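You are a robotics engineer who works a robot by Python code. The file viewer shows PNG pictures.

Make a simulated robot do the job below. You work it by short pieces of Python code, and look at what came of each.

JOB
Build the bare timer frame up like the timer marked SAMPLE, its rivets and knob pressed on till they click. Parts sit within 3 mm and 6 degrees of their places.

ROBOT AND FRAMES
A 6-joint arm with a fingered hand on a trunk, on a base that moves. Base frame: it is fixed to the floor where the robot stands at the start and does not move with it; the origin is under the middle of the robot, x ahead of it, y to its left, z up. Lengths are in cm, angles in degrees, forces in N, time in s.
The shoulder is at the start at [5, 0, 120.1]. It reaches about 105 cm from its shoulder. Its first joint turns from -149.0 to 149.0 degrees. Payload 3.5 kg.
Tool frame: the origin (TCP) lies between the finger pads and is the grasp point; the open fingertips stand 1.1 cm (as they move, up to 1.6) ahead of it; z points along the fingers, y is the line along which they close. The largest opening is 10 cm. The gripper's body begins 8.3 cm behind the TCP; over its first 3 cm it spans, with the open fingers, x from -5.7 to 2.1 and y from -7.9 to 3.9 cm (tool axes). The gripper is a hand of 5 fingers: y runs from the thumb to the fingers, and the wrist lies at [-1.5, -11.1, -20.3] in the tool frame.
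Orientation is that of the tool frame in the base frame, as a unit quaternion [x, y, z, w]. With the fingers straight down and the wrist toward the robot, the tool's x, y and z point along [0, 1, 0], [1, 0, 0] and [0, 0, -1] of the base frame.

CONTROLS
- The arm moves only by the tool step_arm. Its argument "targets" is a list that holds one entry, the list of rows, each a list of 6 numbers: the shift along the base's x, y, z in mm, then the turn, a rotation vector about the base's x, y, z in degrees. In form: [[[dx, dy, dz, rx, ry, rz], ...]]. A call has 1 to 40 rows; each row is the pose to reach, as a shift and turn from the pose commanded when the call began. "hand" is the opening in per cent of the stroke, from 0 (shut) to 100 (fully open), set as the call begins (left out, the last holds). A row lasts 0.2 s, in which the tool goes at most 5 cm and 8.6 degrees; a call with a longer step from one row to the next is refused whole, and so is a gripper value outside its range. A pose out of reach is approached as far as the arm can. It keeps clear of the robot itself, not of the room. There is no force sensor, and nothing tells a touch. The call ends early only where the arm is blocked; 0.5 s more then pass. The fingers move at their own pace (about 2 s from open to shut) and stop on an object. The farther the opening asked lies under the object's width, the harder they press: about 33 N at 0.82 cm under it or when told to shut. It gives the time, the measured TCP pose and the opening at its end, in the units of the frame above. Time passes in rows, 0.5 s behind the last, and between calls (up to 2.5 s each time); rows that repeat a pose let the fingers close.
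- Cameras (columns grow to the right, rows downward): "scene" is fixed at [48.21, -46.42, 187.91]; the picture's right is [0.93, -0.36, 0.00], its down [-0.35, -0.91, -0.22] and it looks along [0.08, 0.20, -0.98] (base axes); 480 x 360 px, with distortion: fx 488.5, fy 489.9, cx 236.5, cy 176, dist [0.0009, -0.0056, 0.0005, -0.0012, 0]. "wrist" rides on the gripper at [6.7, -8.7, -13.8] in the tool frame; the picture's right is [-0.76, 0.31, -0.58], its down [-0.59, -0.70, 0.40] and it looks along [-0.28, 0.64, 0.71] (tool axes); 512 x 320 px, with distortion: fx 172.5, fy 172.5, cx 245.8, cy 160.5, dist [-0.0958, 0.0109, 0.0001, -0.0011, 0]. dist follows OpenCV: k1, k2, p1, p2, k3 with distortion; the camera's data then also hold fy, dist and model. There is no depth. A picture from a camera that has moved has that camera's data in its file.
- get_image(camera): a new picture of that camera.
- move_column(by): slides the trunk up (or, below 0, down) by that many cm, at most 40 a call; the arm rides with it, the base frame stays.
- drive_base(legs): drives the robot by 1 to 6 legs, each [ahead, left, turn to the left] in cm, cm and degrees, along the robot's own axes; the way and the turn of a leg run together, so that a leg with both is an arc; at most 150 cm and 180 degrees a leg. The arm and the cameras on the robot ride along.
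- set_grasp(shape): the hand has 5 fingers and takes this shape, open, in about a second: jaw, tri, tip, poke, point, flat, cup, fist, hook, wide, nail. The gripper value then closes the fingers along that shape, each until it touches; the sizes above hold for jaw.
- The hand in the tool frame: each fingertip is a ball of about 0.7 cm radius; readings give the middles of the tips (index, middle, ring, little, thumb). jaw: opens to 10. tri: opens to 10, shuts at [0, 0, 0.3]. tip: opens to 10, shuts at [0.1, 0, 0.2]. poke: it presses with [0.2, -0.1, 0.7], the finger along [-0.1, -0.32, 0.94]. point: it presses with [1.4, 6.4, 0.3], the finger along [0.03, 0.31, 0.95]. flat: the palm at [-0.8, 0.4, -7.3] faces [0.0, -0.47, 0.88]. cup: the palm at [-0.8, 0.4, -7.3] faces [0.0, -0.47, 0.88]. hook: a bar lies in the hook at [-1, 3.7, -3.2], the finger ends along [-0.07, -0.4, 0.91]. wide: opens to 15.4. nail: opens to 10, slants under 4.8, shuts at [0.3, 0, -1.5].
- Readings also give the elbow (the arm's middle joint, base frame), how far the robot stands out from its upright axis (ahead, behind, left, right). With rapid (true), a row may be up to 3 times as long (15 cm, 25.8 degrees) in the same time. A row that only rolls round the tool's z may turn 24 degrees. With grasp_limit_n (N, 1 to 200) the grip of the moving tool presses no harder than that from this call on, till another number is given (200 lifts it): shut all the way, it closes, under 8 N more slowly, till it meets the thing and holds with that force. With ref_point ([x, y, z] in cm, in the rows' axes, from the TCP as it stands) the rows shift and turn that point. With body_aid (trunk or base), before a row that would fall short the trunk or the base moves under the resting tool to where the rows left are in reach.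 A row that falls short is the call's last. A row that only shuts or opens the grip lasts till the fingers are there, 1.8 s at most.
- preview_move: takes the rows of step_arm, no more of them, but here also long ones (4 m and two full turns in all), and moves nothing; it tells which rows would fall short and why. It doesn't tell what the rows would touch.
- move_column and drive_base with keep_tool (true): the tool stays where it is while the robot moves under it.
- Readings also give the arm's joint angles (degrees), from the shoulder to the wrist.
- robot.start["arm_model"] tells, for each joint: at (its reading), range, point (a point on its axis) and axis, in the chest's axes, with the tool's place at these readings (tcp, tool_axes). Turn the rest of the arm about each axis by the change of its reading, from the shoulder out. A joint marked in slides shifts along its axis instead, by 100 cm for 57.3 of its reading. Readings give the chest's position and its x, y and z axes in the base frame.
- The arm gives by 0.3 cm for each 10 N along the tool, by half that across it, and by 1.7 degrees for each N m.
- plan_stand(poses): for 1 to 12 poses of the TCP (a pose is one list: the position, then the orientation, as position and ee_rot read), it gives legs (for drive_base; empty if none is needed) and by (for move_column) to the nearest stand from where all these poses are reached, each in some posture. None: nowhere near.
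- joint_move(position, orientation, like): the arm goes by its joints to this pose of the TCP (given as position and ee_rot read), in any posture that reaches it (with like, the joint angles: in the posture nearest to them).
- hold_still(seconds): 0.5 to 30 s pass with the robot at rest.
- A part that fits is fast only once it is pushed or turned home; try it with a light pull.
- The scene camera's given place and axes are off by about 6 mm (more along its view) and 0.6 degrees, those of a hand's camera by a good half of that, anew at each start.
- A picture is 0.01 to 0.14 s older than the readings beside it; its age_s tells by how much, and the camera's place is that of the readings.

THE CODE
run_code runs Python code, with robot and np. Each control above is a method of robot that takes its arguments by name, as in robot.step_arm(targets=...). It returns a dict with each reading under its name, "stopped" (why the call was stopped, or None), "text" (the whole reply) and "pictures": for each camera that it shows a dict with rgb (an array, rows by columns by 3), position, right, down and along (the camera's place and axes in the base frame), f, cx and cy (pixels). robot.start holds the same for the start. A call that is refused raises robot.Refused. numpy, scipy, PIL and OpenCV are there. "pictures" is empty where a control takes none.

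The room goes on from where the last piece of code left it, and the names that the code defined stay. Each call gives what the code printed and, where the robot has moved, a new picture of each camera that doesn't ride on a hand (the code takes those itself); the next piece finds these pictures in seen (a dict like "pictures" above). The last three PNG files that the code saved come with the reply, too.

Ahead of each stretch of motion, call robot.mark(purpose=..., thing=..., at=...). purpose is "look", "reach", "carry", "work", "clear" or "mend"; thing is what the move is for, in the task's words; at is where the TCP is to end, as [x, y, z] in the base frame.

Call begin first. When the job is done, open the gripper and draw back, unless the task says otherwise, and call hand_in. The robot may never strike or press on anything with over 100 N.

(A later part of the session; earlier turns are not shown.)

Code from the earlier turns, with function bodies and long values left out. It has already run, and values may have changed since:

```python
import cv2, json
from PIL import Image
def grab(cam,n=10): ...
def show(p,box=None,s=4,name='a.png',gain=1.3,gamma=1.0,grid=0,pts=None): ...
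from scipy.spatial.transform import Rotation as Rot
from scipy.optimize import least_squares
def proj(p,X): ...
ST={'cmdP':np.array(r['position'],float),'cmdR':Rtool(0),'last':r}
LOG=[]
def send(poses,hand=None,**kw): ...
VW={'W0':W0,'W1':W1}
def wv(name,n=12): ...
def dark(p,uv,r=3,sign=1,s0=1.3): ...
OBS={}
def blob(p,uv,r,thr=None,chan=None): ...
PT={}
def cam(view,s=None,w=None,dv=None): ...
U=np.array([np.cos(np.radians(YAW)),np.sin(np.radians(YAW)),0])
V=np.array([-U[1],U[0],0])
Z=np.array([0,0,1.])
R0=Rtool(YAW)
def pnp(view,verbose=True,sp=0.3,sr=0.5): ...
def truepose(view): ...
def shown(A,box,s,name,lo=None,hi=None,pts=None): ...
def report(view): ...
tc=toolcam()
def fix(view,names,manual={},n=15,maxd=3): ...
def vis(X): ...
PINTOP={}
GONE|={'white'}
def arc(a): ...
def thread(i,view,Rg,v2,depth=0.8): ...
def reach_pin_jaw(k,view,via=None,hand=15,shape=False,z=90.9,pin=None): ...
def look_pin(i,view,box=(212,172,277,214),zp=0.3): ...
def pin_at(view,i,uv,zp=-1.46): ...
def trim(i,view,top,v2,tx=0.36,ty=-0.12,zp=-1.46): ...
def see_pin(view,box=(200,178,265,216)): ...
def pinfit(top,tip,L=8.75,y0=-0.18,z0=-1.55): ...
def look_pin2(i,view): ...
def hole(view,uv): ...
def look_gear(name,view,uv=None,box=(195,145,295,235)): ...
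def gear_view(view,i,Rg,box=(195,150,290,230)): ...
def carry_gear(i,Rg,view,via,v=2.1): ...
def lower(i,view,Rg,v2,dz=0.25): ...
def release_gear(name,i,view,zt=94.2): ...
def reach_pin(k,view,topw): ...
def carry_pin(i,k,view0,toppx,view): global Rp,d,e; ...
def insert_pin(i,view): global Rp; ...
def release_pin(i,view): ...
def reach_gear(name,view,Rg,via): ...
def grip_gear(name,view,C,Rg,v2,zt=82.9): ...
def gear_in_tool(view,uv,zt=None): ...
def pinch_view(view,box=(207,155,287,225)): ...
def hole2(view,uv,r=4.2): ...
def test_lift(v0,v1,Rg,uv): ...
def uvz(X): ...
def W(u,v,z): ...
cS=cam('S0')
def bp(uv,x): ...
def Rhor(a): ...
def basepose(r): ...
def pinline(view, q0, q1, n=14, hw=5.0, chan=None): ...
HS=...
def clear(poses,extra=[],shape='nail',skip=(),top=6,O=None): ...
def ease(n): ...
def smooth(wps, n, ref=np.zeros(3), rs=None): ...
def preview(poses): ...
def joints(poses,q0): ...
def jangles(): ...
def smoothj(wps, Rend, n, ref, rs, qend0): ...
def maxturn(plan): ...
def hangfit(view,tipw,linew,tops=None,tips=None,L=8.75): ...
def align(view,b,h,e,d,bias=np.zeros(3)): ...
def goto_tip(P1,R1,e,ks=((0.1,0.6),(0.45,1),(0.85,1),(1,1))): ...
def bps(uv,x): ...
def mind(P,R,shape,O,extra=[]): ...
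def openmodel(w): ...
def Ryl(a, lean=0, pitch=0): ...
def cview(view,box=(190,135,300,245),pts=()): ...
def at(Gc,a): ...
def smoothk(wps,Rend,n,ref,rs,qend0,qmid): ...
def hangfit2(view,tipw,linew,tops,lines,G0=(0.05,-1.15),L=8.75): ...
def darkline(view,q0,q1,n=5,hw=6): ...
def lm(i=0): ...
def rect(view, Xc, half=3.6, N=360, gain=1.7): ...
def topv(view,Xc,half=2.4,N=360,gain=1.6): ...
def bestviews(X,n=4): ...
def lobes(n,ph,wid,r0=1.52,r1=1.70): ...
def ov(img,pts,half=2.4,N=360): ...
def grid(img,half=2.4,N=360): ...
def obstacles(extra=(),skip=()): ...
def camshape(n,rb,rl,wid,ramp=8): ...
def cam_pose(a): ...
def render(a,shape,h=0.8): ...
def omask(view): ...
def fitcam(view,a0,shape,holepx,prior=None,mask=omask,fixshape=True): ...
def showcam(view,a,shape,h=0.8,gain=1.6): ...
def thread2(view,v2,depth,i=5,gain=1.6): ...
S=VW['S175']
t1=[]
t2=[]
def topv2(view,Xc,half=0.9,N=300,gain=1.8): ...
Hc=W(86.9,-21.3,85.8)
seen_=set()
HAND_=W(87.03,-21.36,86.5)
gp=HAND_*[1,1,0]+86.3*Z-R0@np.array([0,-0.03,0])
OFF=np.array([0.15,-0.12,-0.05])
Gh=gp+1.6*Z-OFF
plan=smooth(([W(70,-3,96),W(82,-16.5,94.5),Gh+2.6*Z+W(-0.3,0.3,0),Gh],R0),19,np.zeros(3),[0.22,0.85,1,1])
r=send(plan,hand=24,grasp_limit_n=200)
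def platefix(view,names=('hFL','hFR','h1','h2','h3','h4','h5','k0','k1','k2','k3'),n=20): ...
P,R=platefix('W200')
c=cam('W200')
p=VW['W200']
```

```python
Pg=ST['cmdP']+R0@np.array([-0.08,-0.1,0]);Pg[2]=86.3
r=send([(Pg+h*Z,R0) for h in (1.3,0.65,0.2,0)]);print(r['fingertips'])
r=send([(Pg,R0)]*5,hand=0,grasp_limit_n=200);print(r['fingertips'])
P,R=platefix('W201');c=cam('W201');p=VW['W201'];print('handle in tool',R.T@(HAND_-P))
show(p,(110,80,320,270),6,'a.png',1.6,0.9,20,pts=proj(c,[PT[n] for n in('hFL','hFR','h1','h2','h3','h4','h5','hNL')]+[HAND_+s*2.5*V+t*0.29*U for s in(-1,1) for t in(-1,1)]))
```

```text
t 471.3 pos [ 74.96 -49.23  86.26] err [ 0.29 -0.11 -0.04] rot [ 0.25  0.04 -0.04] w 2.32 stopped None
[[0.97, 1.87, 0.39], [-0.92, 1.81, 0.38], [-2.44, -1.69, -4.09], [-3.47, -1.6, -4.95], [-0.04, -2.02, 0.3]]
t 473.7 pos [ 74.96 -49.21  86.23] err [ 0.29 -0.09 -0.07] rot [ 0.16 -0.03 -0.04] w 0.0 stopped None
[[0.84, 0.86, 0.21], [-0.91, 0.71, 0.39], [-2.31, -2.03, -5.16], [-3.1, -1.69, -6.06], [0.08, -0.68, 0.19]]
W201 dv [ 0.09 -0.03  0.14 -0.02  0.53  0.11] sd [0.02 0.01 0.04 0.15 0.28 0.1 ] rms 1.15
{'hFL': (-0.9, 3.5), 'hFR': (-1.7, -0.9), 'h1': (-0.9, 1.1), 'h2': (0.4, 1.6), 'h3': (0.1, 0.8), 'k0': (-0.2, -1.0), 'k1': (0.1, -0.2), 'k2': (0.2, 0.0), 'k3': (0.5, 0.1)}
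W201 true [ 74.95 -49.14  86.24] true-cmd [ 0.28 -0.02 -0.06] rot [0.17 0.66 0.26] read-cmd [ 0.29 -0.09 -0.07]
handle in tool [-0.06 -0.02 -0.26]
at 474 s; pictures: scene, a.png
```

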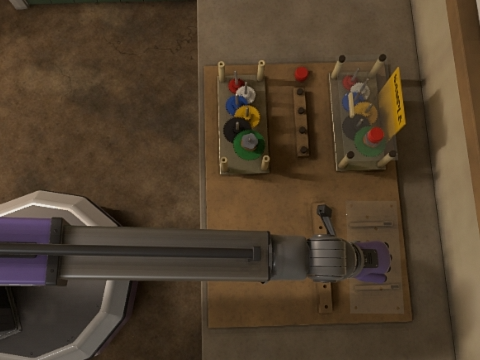

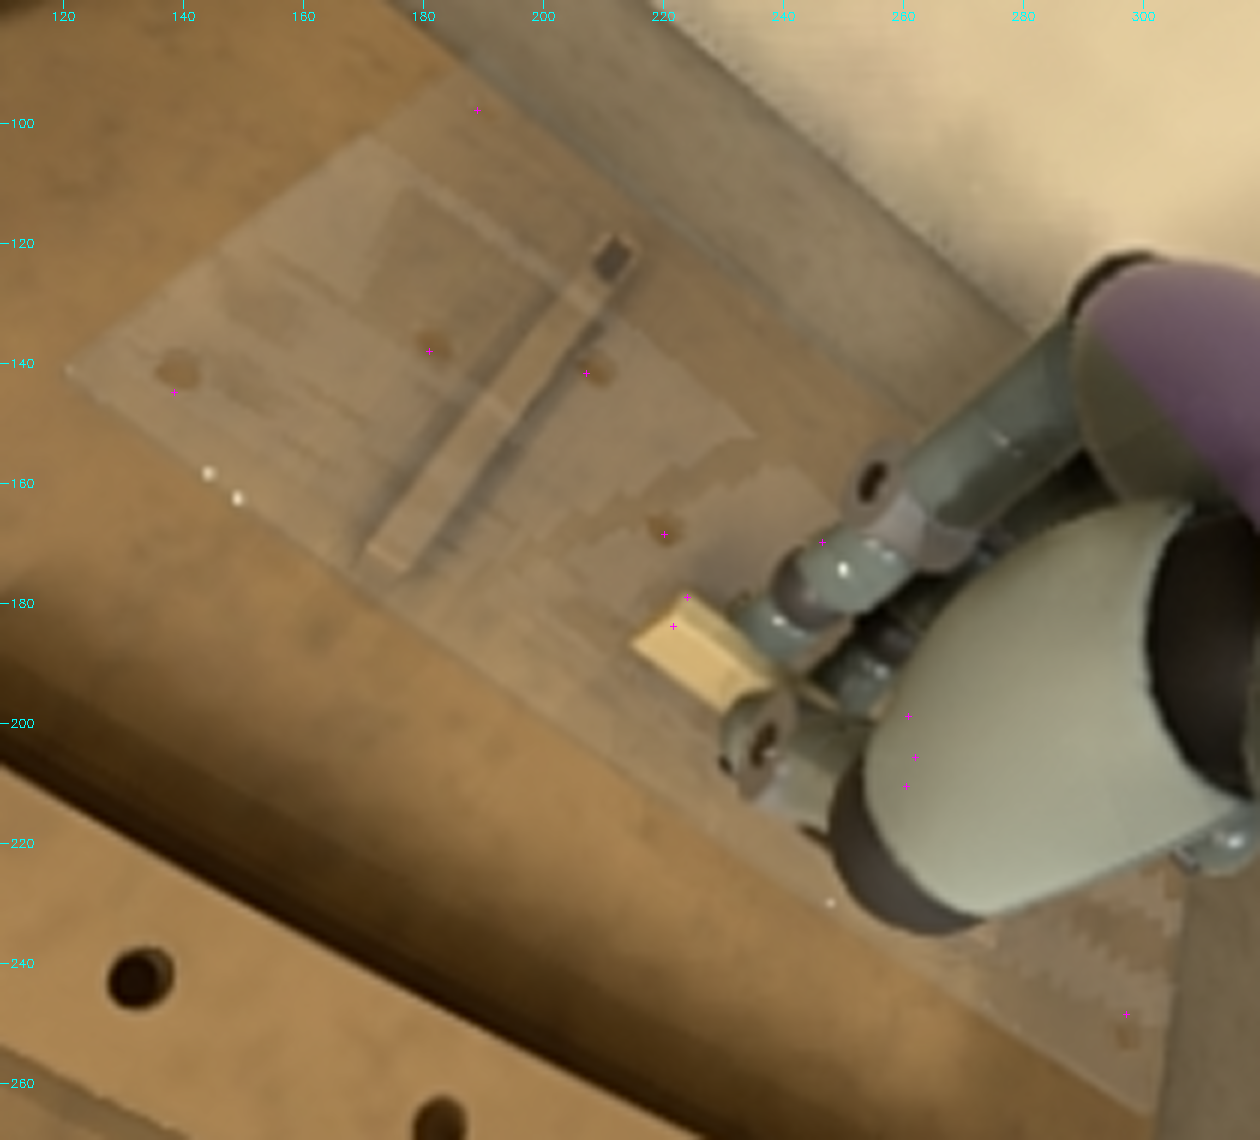

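```python
robot.mark(purpose='carry',thing='clear top plate',at=[float(x) for x in W(60.45,8.57,93.7)])
r=send([(Pg+h*Z,R0) for h in (0.2,0.7,1.5,2.2,2.6)]);print(r['fingertips'])
P,R=platefix('W202',names=('k0','k1','k2','k3','k4'));p=VW['W202']
show(p,(110,80,320,270),6,'a.png',1.6,0.9,10)
S=grab('scene',30);VW['S202']=S;show(S,(335,185,420,325),7,'c.png',1.6,0.9,10)
```

```text
t 475.0 pos [ 75.01 -49.36  88.82] err [ 0.34 -0.24 -0.08] rot [0.28 0.2  0.12] w 0.0 stopped None
[[0.84, 0.86, 0.21], [-0.91, 0.71, 0.39], [-2.21, -2.0, -5.49], [-3.3, -1.73, -6.18], [0.08, -0.68, 0.19]]
W202 dv [-0.02  0.16  0.24  0.04  0.02 -0.03] sd [0.02 0.02 0.04 0.14 0.15 0.09] rms 0.08
{'k0': (-0.2, -0.1), 'k1': (0.1, -0.1), 'k2': (-0.0, 0.1), 'k3': (0.1, -0.0), 'k4': (-0.0, 0.0)}
W202 true [ 74.91 -49.2   88.98] true-cmd [ 0.24 -0.08  0.08] rot [0.14 0.18 0.03] read-cmd [ 0.34 -0.24 -0.08]
at 475 s; pictures: scene, a.png, c.png
```

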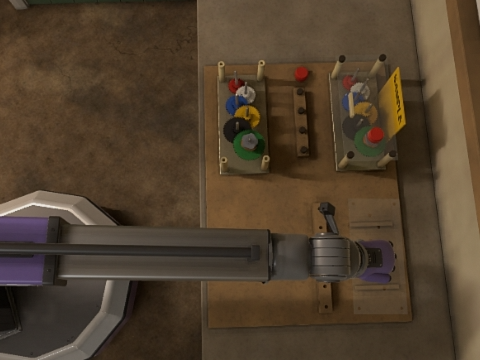

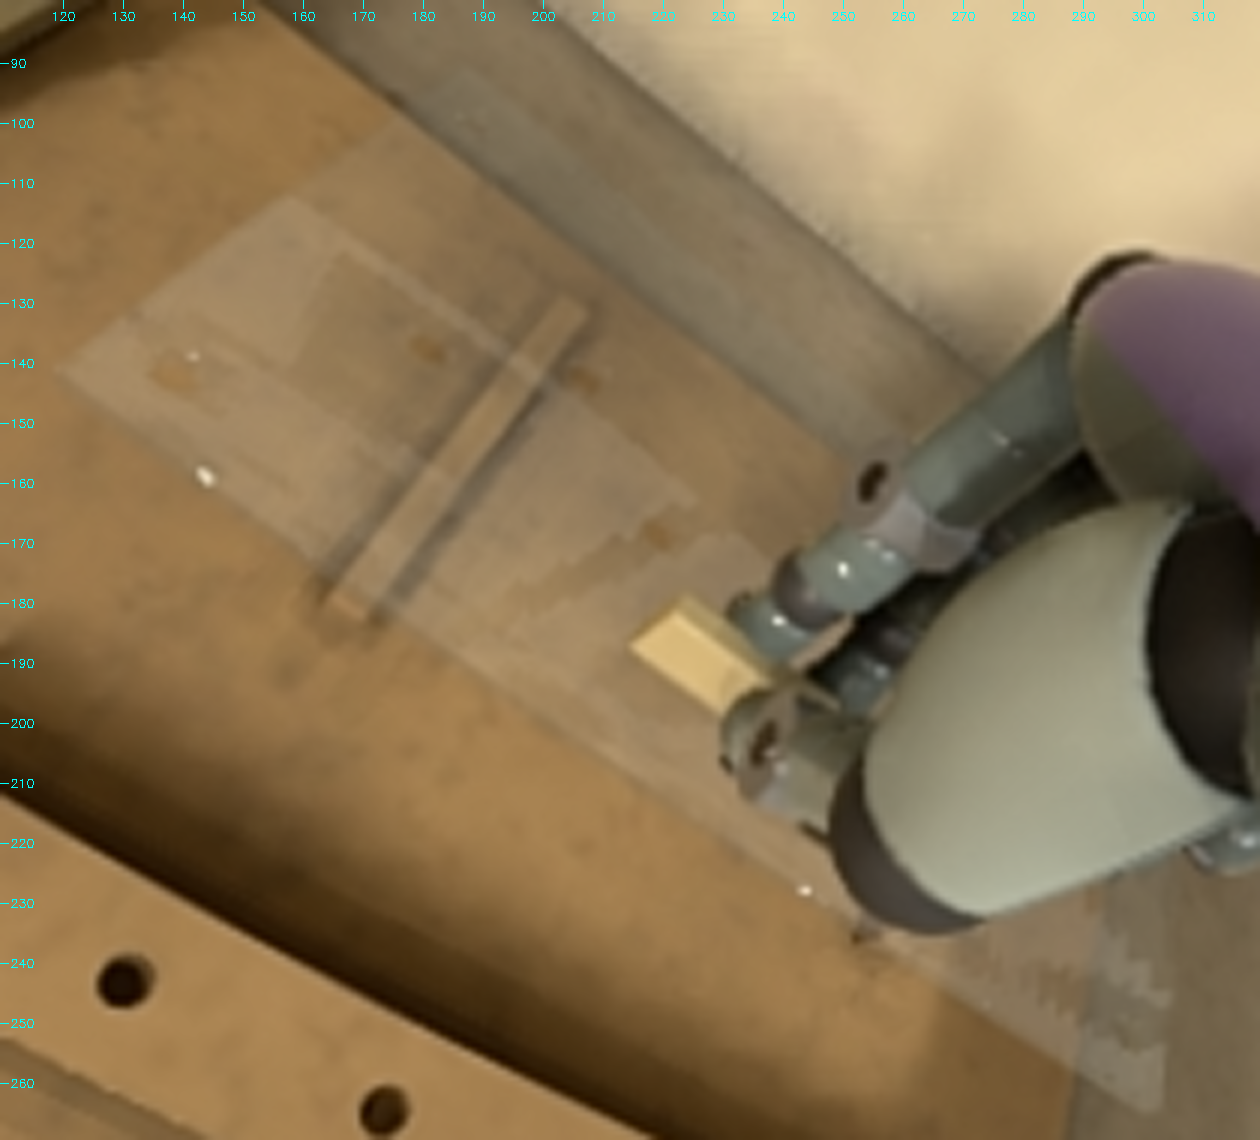

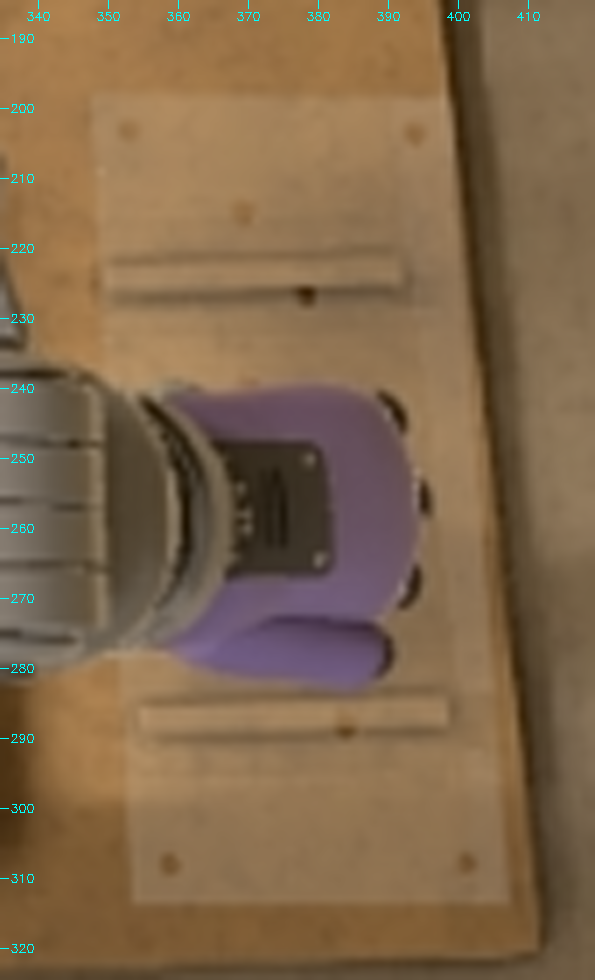

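```python
FM={'hFL':'pFL','hFR':'pFR','hNL':'pNL','hNR':'pNR','h1':'b1','h2':'b2','h3':'b3','h4':'b4','h5':'b5','h6':'b6'}
FC=np.mean([PT[n] for n in('pFL','pFR','pNL','pNR')],0)*[1,1,0]
sh=np.mean([(PT[h]-PT[f_])*[1,1,0] for h,f_ in FM.items()],0)
PL={h:((PT[f_]*[1,1,0]-FC)+(PT[h]*[1,1,0]-sh-FC))/2 for h,f_ in FM.items()}
print(uvz(FC),uvz(sh),{h:uvz(PT[h]*[1,1,0]-sh-PT[f_]*[1,1,0])[0][:2].tolist() for h,f_ in FM.items()})
def holepx(p,q0,r,bluish=True):
    im=p['rgb'];ch=im[...,2]/(im[...,0]+8)*200
    return blob(p,q0,r,chan=ch)
def platefit(view,Sv,wobs,sobs,X0,sig_s=0.25,sig_w=0.35):
    P,R=truepose(view);c=cam(view)
    def f(a):
        Rr=Rot.from_rotvec(np.radians(a[3:6])).as_matrix();r=[a[6:9]/0.06]
        r+=[(proj(c,[a[:3]+Rr@PL[h]])[0]-q)/sig_w for h,q in wobs.items()]
        r+=[(proj(cS,[a[:3]+a[6:9]+Rr@PL[h]])[0]-q)/sig_s for h,q in sobs.items()]
        return np.concatenate(r)
    s=least_squares(f,np.r_[X0,0,0,0,0,0,0],loss='soft_l1',f_scale=2);a=s.x;Rr=Rot.from_rotvec(np.radians(a[3:6])).as_matrix();sd=np.sqrt(np.diag(np.linalg.inv(s.jac.T@s.jac)))
    print('plate',uvz(a[:3]),'rot u,v,z',uvz(a[3:6]),'scene shift',uvz(a[6:]),'sd',sd[:6].round(2));print('res',s.fun[3:].round(1))
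    return R.T@(a[:3]-P),R.T@Rr
p=VW['W202'];S=VW['S202']
wobs={h:holepx(p,q,r_) for h,(q,r_) in {'hFL':((138.3,142),6),'h1':((180.6,137.7),4.5),'h2':((206.7,142.5),4),'h3':((219.1,168.5),4.5)}.items()};print(wobs)
sobs={h:dark({'rgb':np.dstack([S['rgb'][...,2]]*3)},q,3,s0=1.2) for h,q in {'hFL':(352.9,203.3),'hFR':(393.9,203.6),'h1':(369.4,215.1),'h2':(378.3,226.5),'hNL':(358.7,308),'hNR':(401.3,307.8)}.items()};print(sobs)
Tp,Rpl=platefit('W202',S,wobs,sobs,FC+sh+87.4*Z);print(Tp)
show(p,(110,80,320,270),6,'a.png',1.6,0.9,10,pts=proj(tc,[Tp+Rpl@x for x in PL.values()]))
```

```text
[[63.82  8.58  0.  ]] [[ 26.58 -29.94   0.  ]] {'hFL': [-0.01, -0.03], 'hFR': [0.05, 0.01], 'hNL': [-0.0, 0.08], 'hNR': [0.07, 0.0], 'h1': [-0.03, -0.02], 'h2': [-0.03, 0.05], 'h3': [-0.04, -0.04], 'h4': [-0.02, -0.02], 'h5': [-0.0, 0.01], 'h6': [-0.0, -0.04]}
{'hFL': array([138.58, 142.32]), 'h1': array([180.79, 137.83]), 'h2': array([207.07, 142.97]), 'h3': array([219.22, 168.76])}
{'hFL': array([352.91, 203.25]), 'hFR': array([393.75, 203.7 ]), 'h1': array([369.34, 215.15]), 'h2': array([378.28, 226.69]), 'hNL': array([358.72, 308.02]), 'hNR': array([401.17, 307.85])}
plate [[ 90.24 -21.43  87.36]] rot u,v,z [[ 0.32  3.22 -1.82]] scene shift [[-0.05 -0.04 -0.04]] sd [0.05 0.02 0.1  0.76 0.78 0.27]
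res [ 0.1  0.3  0.5  0.2 -0.7 -0.5 -0.1  0.6  0.7 -0.4 -0.3 -0.2  0.3 -1.4 -0.1 -0.7 -0.   0.9  0.1  0.9]
[-0.07  3.22  1.61]
at 475 s; pictures: a.png
```

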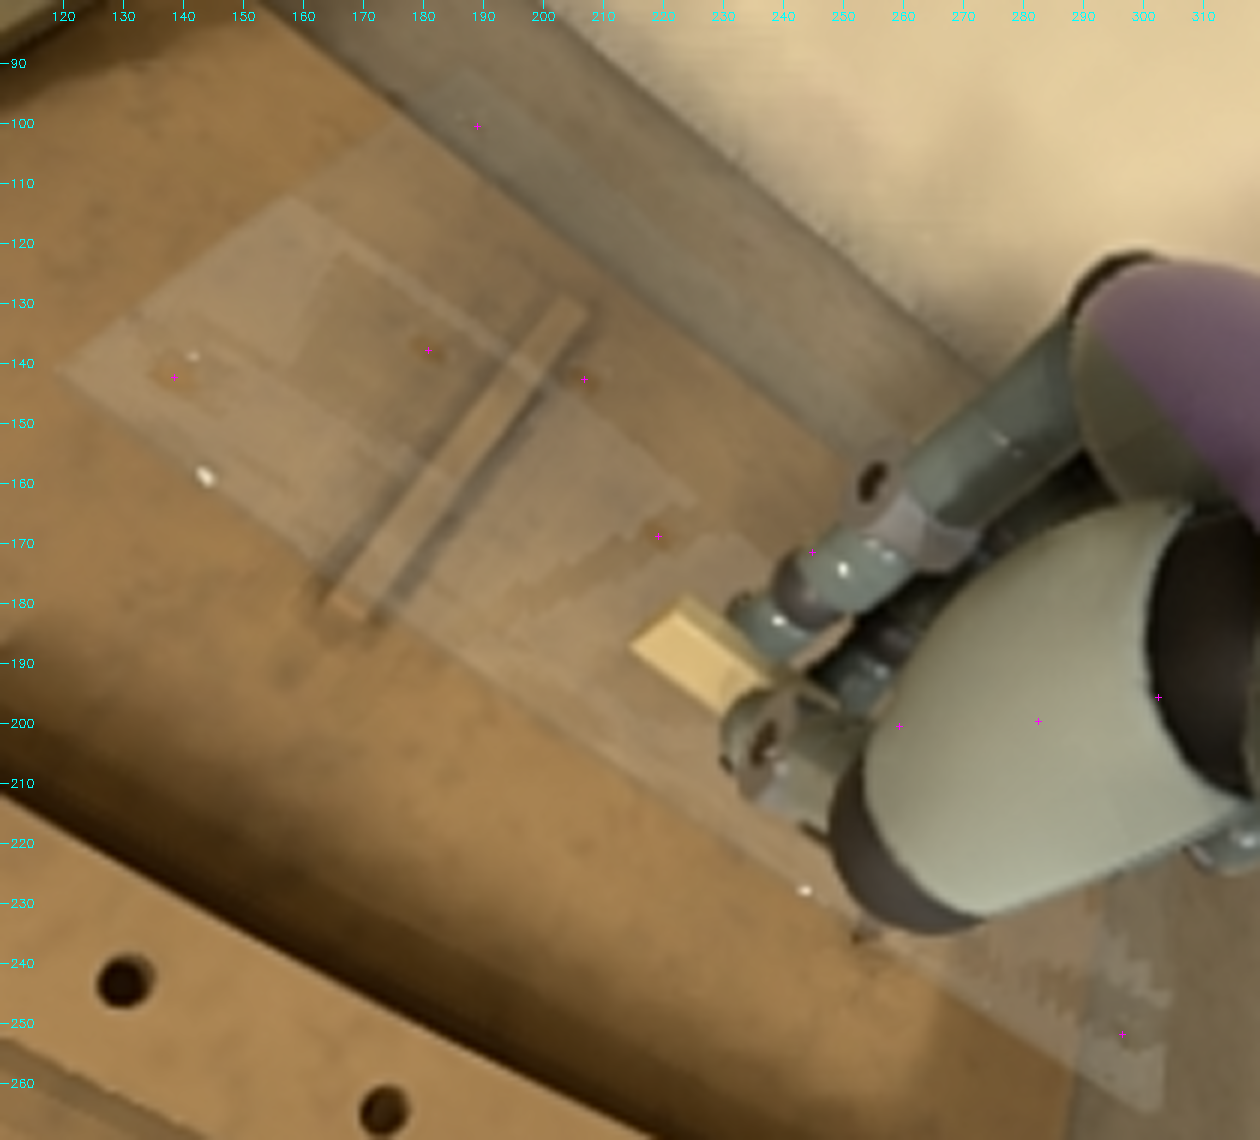

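```python
show(VW['W202'],None,2,'a.png',gain=1.2)
show(VW['S202'],None,2,'b.png',gain=1.2)
```

```text
at 475 s; pictures: a.png, b.png
```

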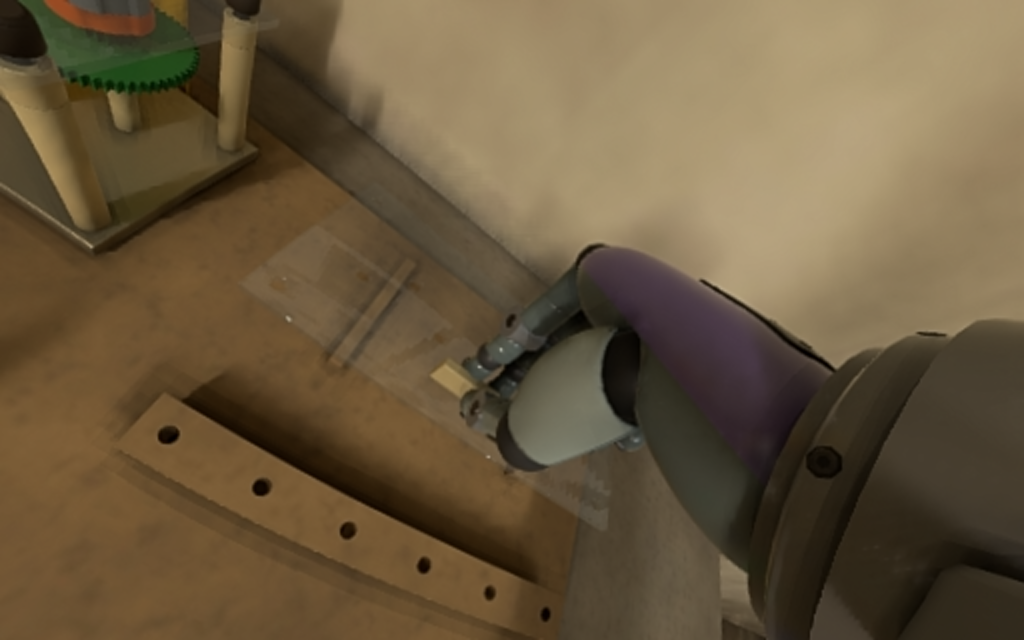

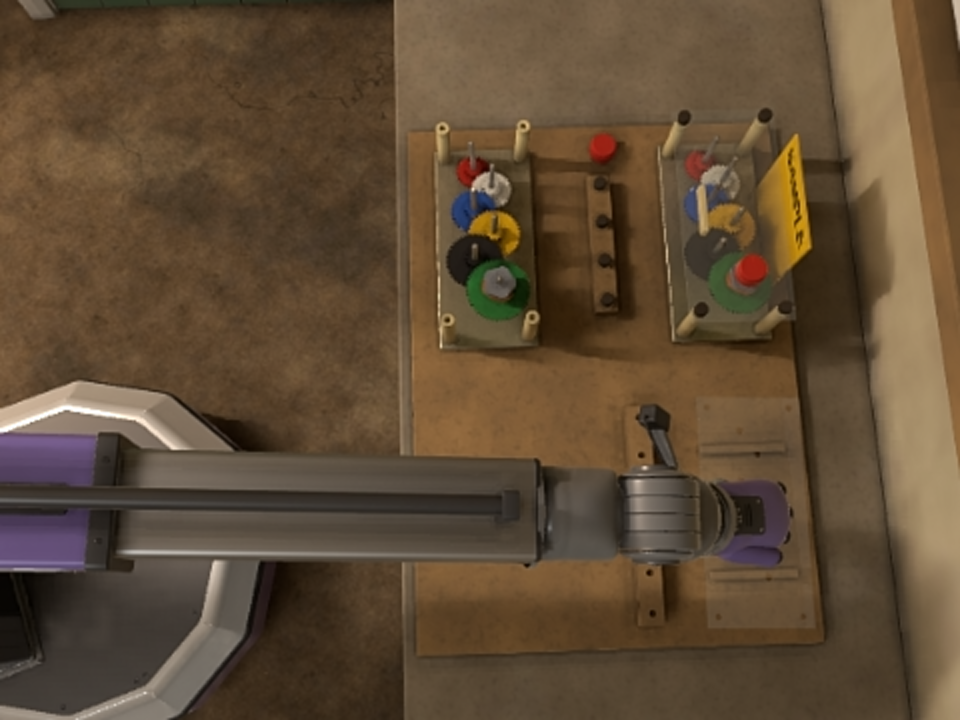

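```python
GONE.add('plate')
Rlev=Rot.from_matrix(Rpl.T).as_matrix()
print(uvz(ST['cmdP']+ST['cmdR']@Tp), np.degrees(Rot.from_matrix(Rlev@ST['cmdR'].T).as_rotvec()))
off=np.array([0.22,-0.09,0.0])
plan=smooth(([W(83,-20.3,92.3)-off,W(69,-9.5,95.6)-off,W(63.82,8.58,94.7)-off],Rlev),24,Tp,[0.6,1,1])
print(joints(plan,jangles())[::3])
preview(plan)
ex=[(Tp+Rpl@(a*U+b*V),0.25) for a in np.linspace(-5.4,5.4,7) for b in np.linspace(-11.6,11.6,13)]
clear(plan,ex,shape='tri',top=10)
for P,R in plan[::2]: print(uvz(P+R@Tp))
```

```text
[[ 89.99 -21.44  87.29]] [-1.24 -2.74  1.86]
max step 2.57 max turn 0.5
[[ 22.  82.  16.   2. -45.  -3.]
 [ 22.  84.  14.   2. -46.  -4.]
 [ 20.  85.  10.   2. -46.  -3.]
 [ 17.  86.   7.  -1. -46.   1.]
 [ 12.  87.   4.  -5. -47.   8.]
 [  5.  86.   3. -11. -48.  17.]
 [ -2.  86.   3. -17. -49.  26.]
 [ -9.  86.   4. -22. -51.  35.]]
every row is in reach
fingertips at the last pose, as now bent (base frame): [[61.0, -11.6, 95.9], [60.3, -13.3, 95.7], [57.1, -13.7, 101.5], [57.0, -14.6, 102.2], [59.3, -11.9, 95.8]]
[('pin4', (1.25, 23, (-0.1, 5.0, 1.7))), ('pin1', (1.3, 23, (7.7, 3.5, 1.6))), ('pin2', (1.3, 23, (5.7, 5.2, 1.7))), ('pin6', (1.31, 22, (-5.9, 4.8, 1.7))), ('pin5', (1.35, 23, (-3.9, 1.3, 1.5))), ('pin3', (1.39, 22, (3.9, 1.5, 1.5))), ('pNL', (2.47, 23, (-9.6, -0.7, 1.5))), ('pFL', (2.47, 23, (9.7, -0.1, 1.4))), ('pNR', (2.5, 23, (-9.9, 8.3, 1.9))), ('pFR', (2.5, 23, (9.4, 8.9, 1.9)))]
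[[ 89.73 -21.47  87.52]]
[[ 87.81 -21.44  89.14]]
[[ 84.54 -20.84  91.43]]
[[ 81.17 -19.67  92.87]]
[[ 77.04 -17.62  94.06]]
[[ 72.88 -14.77  95.  ]]
[[ 69.67 -11.3   95.53]]
[[68.03 -7.4  95.6 ]]
[[66.62 -3.24 95.55]]
[[65.28  1.17 95.39]]
[[64.17  5.63 95.04]]
[[63.65  8.22 94.75]]
at 475 s; pictures: scene
```

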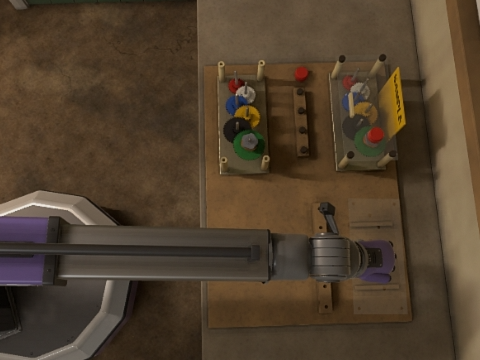

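```python
robot.mark(purpose='carry',thing='clear top plate',at=[float(x) for x in plan[-1][0]-[0,0,2.5]])
send(plan)
wv('W203',20);VW['S203']=grab('scene',20)
show(VW['W203'],None,2,'a.png',gain=1.2)
show(VW['S203'],(190,30,300,190),6,'b.png',gain=1.2)
fix('W203',['pFL','pFR','pNL','pNR','r1','r2','r3','r4','sNL','sNR','sFL','sFR','k0','k1','k2','k3'])
```

```text
t 480.3 pos [ 59.91 -12.12  96.08] err [ 0.22 -0.06 -0.06] rot [ 0.08 -0.18  0.15] w 0.0 stopped None
W203 dv [ 0.03 -0.01 -0.03  0.02 -0.01 -0.03] sd [0.03 0.03 0.04 0.08 0.08 0.07] rms 0.6
{'pFL': (-0.2, -0.1), 'pFR': (0.3, 0.6), 'pNL': (-0.1, 0.0), 'pNR': (0.2, -2.5), 'r1': (-0.5, -0.4), 'r2': (0.0, 0.3), 'r3': (0.3, 0.1), 'sNR': (0.5, -0.1), 'sFL': (0.2, -0.0), 'sFR': (0.1, -0.3), 'k2': (-0.3, 0.4)}
W203 true [ 59.92 -12.08  96.11] true-cmd [ 0.24 -0.02 -0.04] rot [-0.02 -0.06  0.28] read-cmd [ 0.22 -0.06 -0.06]
at 480 s; pictures: scene, a.png, b.png
```

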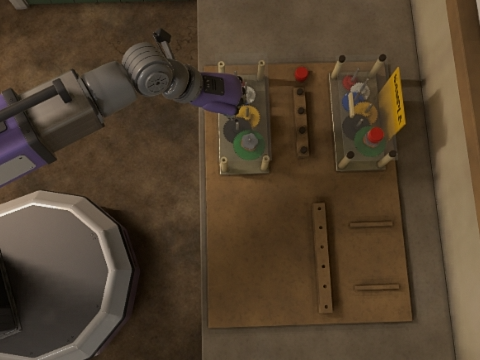

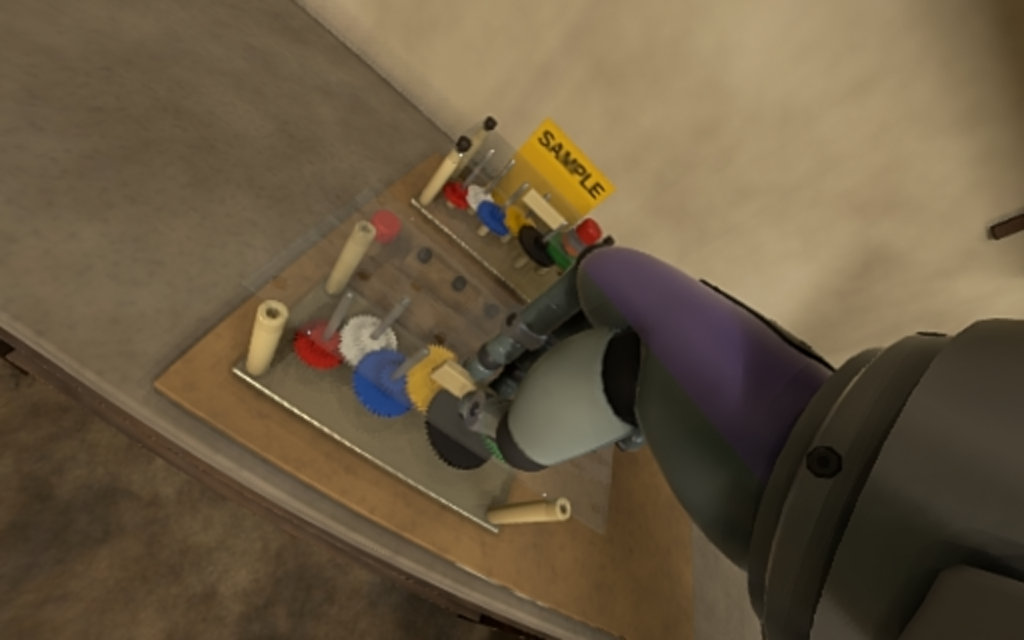

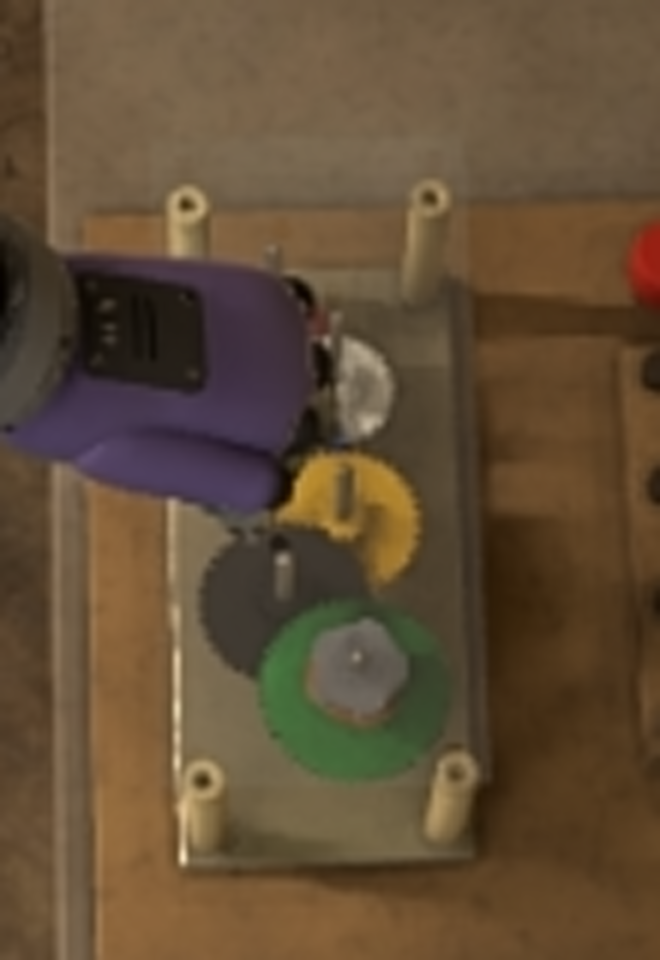

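```python
wv('W203',60);VW['S203']=grab('scene',60)
fix('W203',['pFL','pFR','pNL','r1','r2','r3','r4','sNL','sNR','sFL','sFR','k2'],n=60)
P,R=truepose('W203');c=cam('W203')
H={h:P+R@(Tp+Rpl@PL[h]) for h in PL}
for h in H: print(h,uvz(H[h]),proj(c,H[h])[0],proj(cS,H[h])[0])
A=VW['S203']['rgb'];B=VW['S202']['rgb']
D=(A[...,2]+3)/(B[...,2]+3)
shown(D,(205,45,280,180),8,'a.png',0.85,1.5,pts=[proj(cS,H[h])[0] for h in H])
shown(D,(205,45,280,180),8,'b.png',0.85,1.5)
show(VW['W203'],(110,85,250,215),7,'c.png',gain=1.6,pts=[proj(c,H[h])[0] for h in H])
```

```text
W203 dv [ 0.03 -0.01 -0.02  0.    0.   -0.05] sd [0.03 0.02 0.04 0.08 0.08 0.07] rms 0.63
{'pFL': (-0.2, -0.1), 'pFR': (0.3, 0.6), 'pNL': (-0.1, -0.0), 'pNR': (0.2, -2.5), 'r1': (-0.6, -0.4), 'r2': (0.0, 0.3), 'r3': (0.2, 0.1), 'sNR': (0.3, -0.1), 'sFL': (0.1, -0.1), 'sFR': (0.0, -0.4), 'k2': (-0.1, 1.0)}
W203 true [ 59.92 -12.07  96.11] true-cmd [ 0.23 -0.02 -0.03] rot [-0.04 -0.05  0.26] read-cmd [ 0.22 -0.06 -0.06]
hFL [[59.44 19.15 94.66]] [138.62 142.43] [219.97  57.55]
hFR [[68.06 19.19 94.67]] [189.09 100.62] [261.58  56.31]
hNL [[59.59 -1.86 94.67]] [296.52 251.87] [223.08 155.73]
hNR [[68.2  -1.79 94.68]] [302.52 195.77] [266.71 154.17]
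h1 [[62.77 16.77 94.67]] [180.96 137.92] [236.38  67.78]
h2 [[64.49 14.37 94.67]] [206.85 142.78] [245.13  78.41]
h3 [[62.61 11.61 94.67]] [219.19 168.99] [236.35  91.31]
h4 [[64.68  8.67 94.67]] [244.98 171.66] [247.03 104.66]
h5 [[62.49  5.47 94.67]] [259.42 200.6 ] [236.67 119.98]
h6 [[64.92  2.   94.68]] [282.54 199.8 ] [249.43 136.23]
at 480 s; pictures: a.png, b.png, c.png
```

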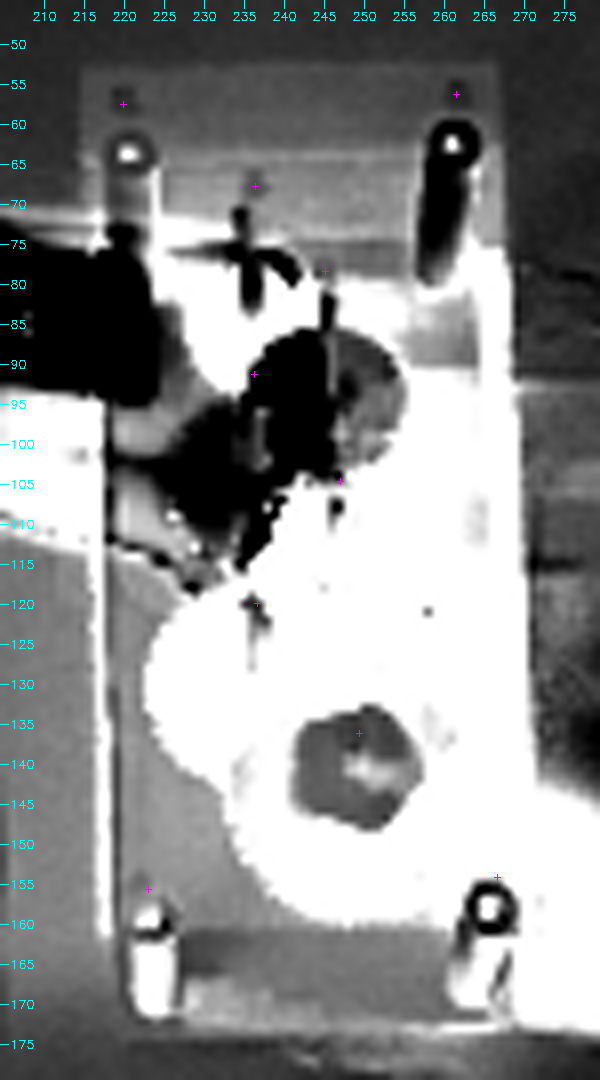

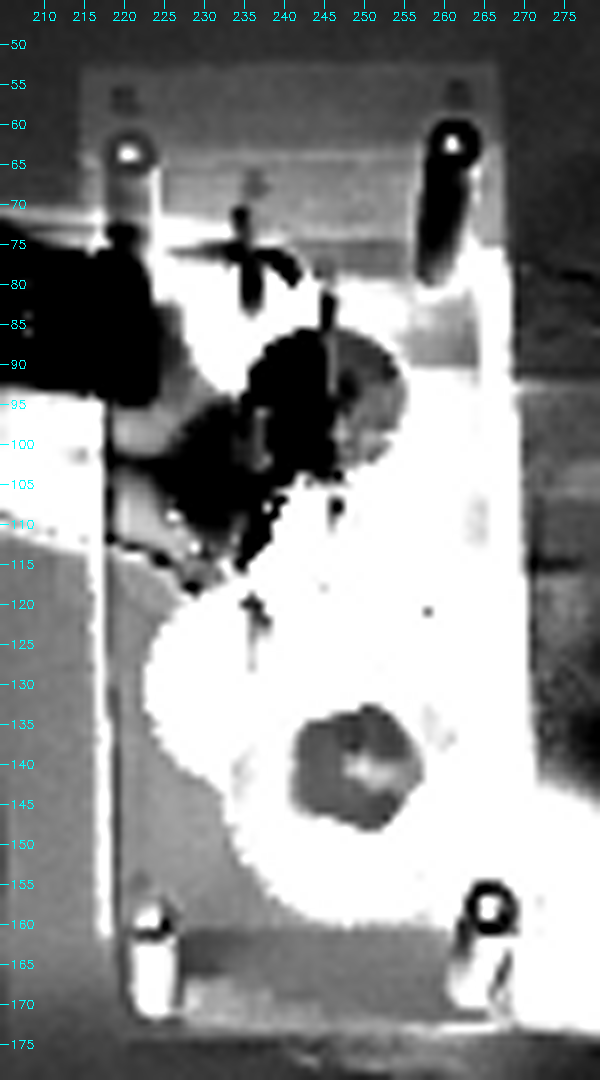

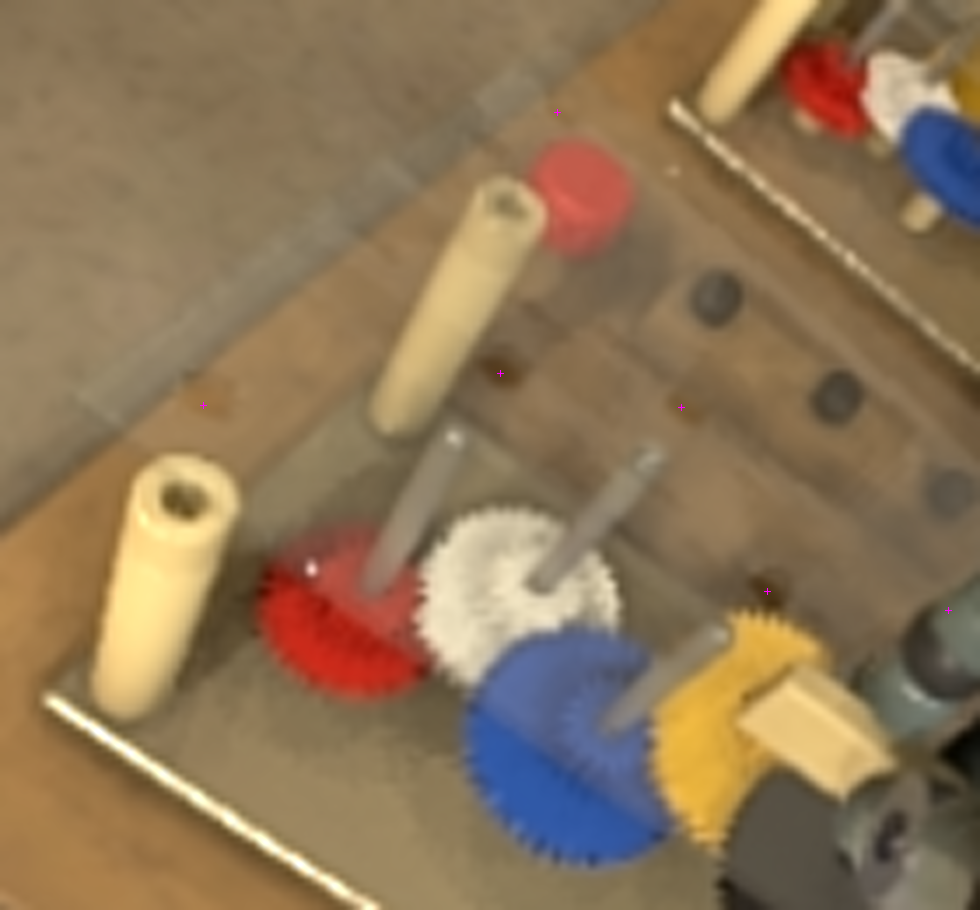

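```python
p=VW['W203']
wobs={h:holepx(p,proj(c,H[h])[0],4.5) for h in ['hFL','h1','h2','h3']}
print(wobs)
pS={'rgb':np.repeat((D*100)[...,None],3,2)}
sobs={h:blob(pS,proj(cS,H[h])[0]+[0,-0.3],2.8) for h in ['hFL','hFR','h1']}
print(sobs)
shown(D,(210,48,275,90),14,'a.png',0.9,1.35,pts=list(sobs.values()))
shown(np.log(D),(210,95,275,170),12,'b.png',-0.1,1.2,pts=[proj(cS,H[h])[0] for h in H])
Tp2,Rpl2=platefit('W203','S203',wobs,sobs,P+R@Tp)
print(Tp2,Tp,np.degrees(Rot.from_matrix(Rpl2@Rpl.T).as_rotvec()))
print([uvz(x) for x in PINTOP])
show(p,(160,130,230,190),14,'c.png',gain=1.6,pts=[proj(c,x)[0] for x in PINTOP]+list(wobs.values()),grid=5)
```

```text
{'hFL': array([139.15, 141.82]), 'h1': array([181.09, 137.55]), 'h2': array([207.63, 143.05]), 'h3': array([218.97, 171.95])}
{'hFL': array([220.13,  57.09]), 'hFR': array([261.92,  56.22]), 'h1': array([236.47,  67.53])}
plate [[63.55  8.57 94.54]] rot u,v,z [[ 2.23 -2.56 -1.27]] scene shift [[0.03 0.02 0.01]] sd [0.09 0.03 0.13 1.07 1.28 0.59]
res [-1.  -0.5  2.   1.   0.3  1.2 -0.8 -3.5  0.2  0.2  0.  -0.4 -0.7  0.6]
[-0.15  2.95  1.73] [-0.07  3.22  1.61] [-2.57  2.08  1.65]
Traceback (most recent call last):
  File "code291", line 11, in <module>
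    print([uvz(x) for x in PINTOP])
           ~~~^^^
  File "code190", line 2, in uvz
    X=np.atleast_2d(X);return np.round(np.c_[X@U,X@V,X[:,2]],2)
                                             ~^~
ValueError: matmul: Input operand 1 has a mismatch in its core dimension 0, with gufunc signature (n?,k),(k,m?)->(n?,m?) (size 3 is different from 1)
at 480 s; pictures: a.png, b.png
```

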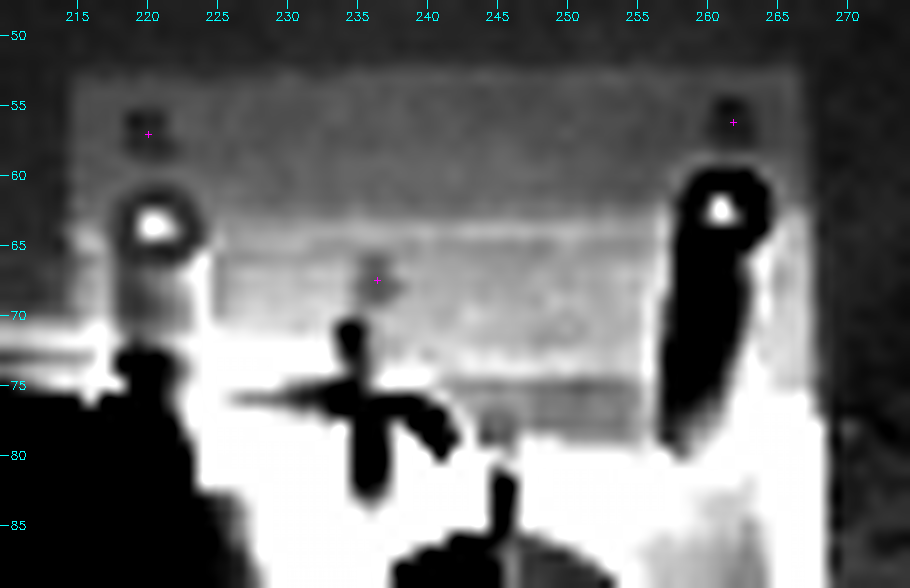

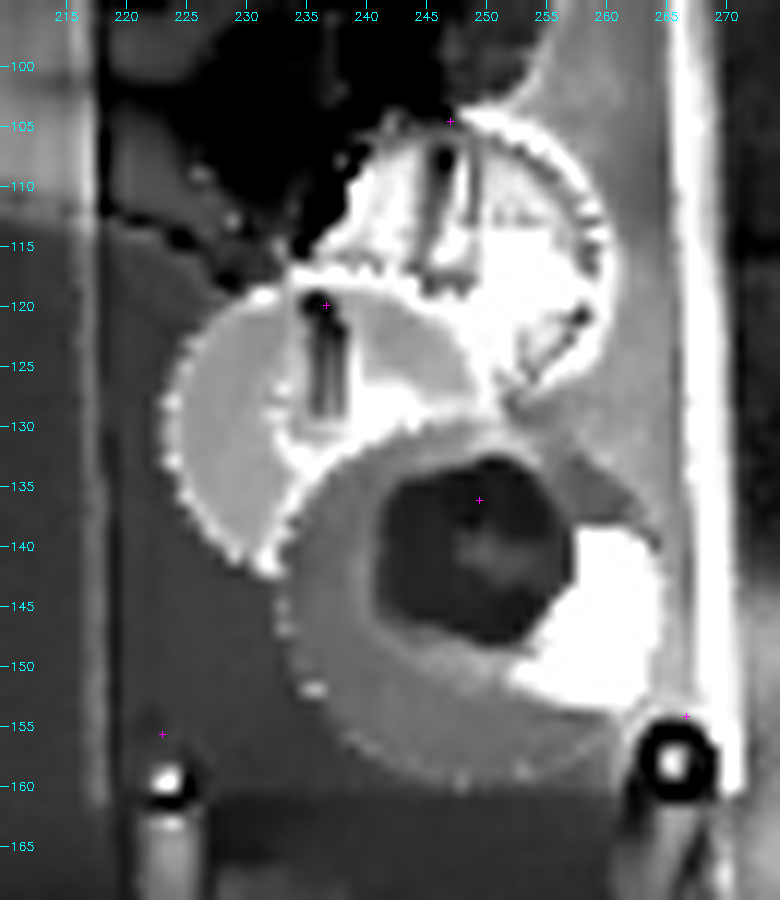

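```python
print(PINTOP)
shown(D,(212,145,240,170),30,'a.png',1.05,1.3,pts=[proj(cS,H['hNL'])[0]])
show(p,(255,220,320,275),16,'b.png',gain=1.8,pts=[proj(c,H['hNL'])[0]],grid=5)
show(p,(160,130,230,190),14,'c.png',gain=1.6,pts=[proj(c,PINTOP[x])[0] for x in PINTOP]+list(wobs.values()),grid=5)
```

```text
{1: array([65.41, -8.14, 93.05]), 2: array([ 62.9 , -10.04,  93.05]), 3: array([ 63.89, -13.48,  93.05]), 4: array([ 60.73, -15.75,  93.05]), 5: array([ 61.83, -19.79,  93.05])}
at 480 s; pictures: a.png, b.png, c.png
```

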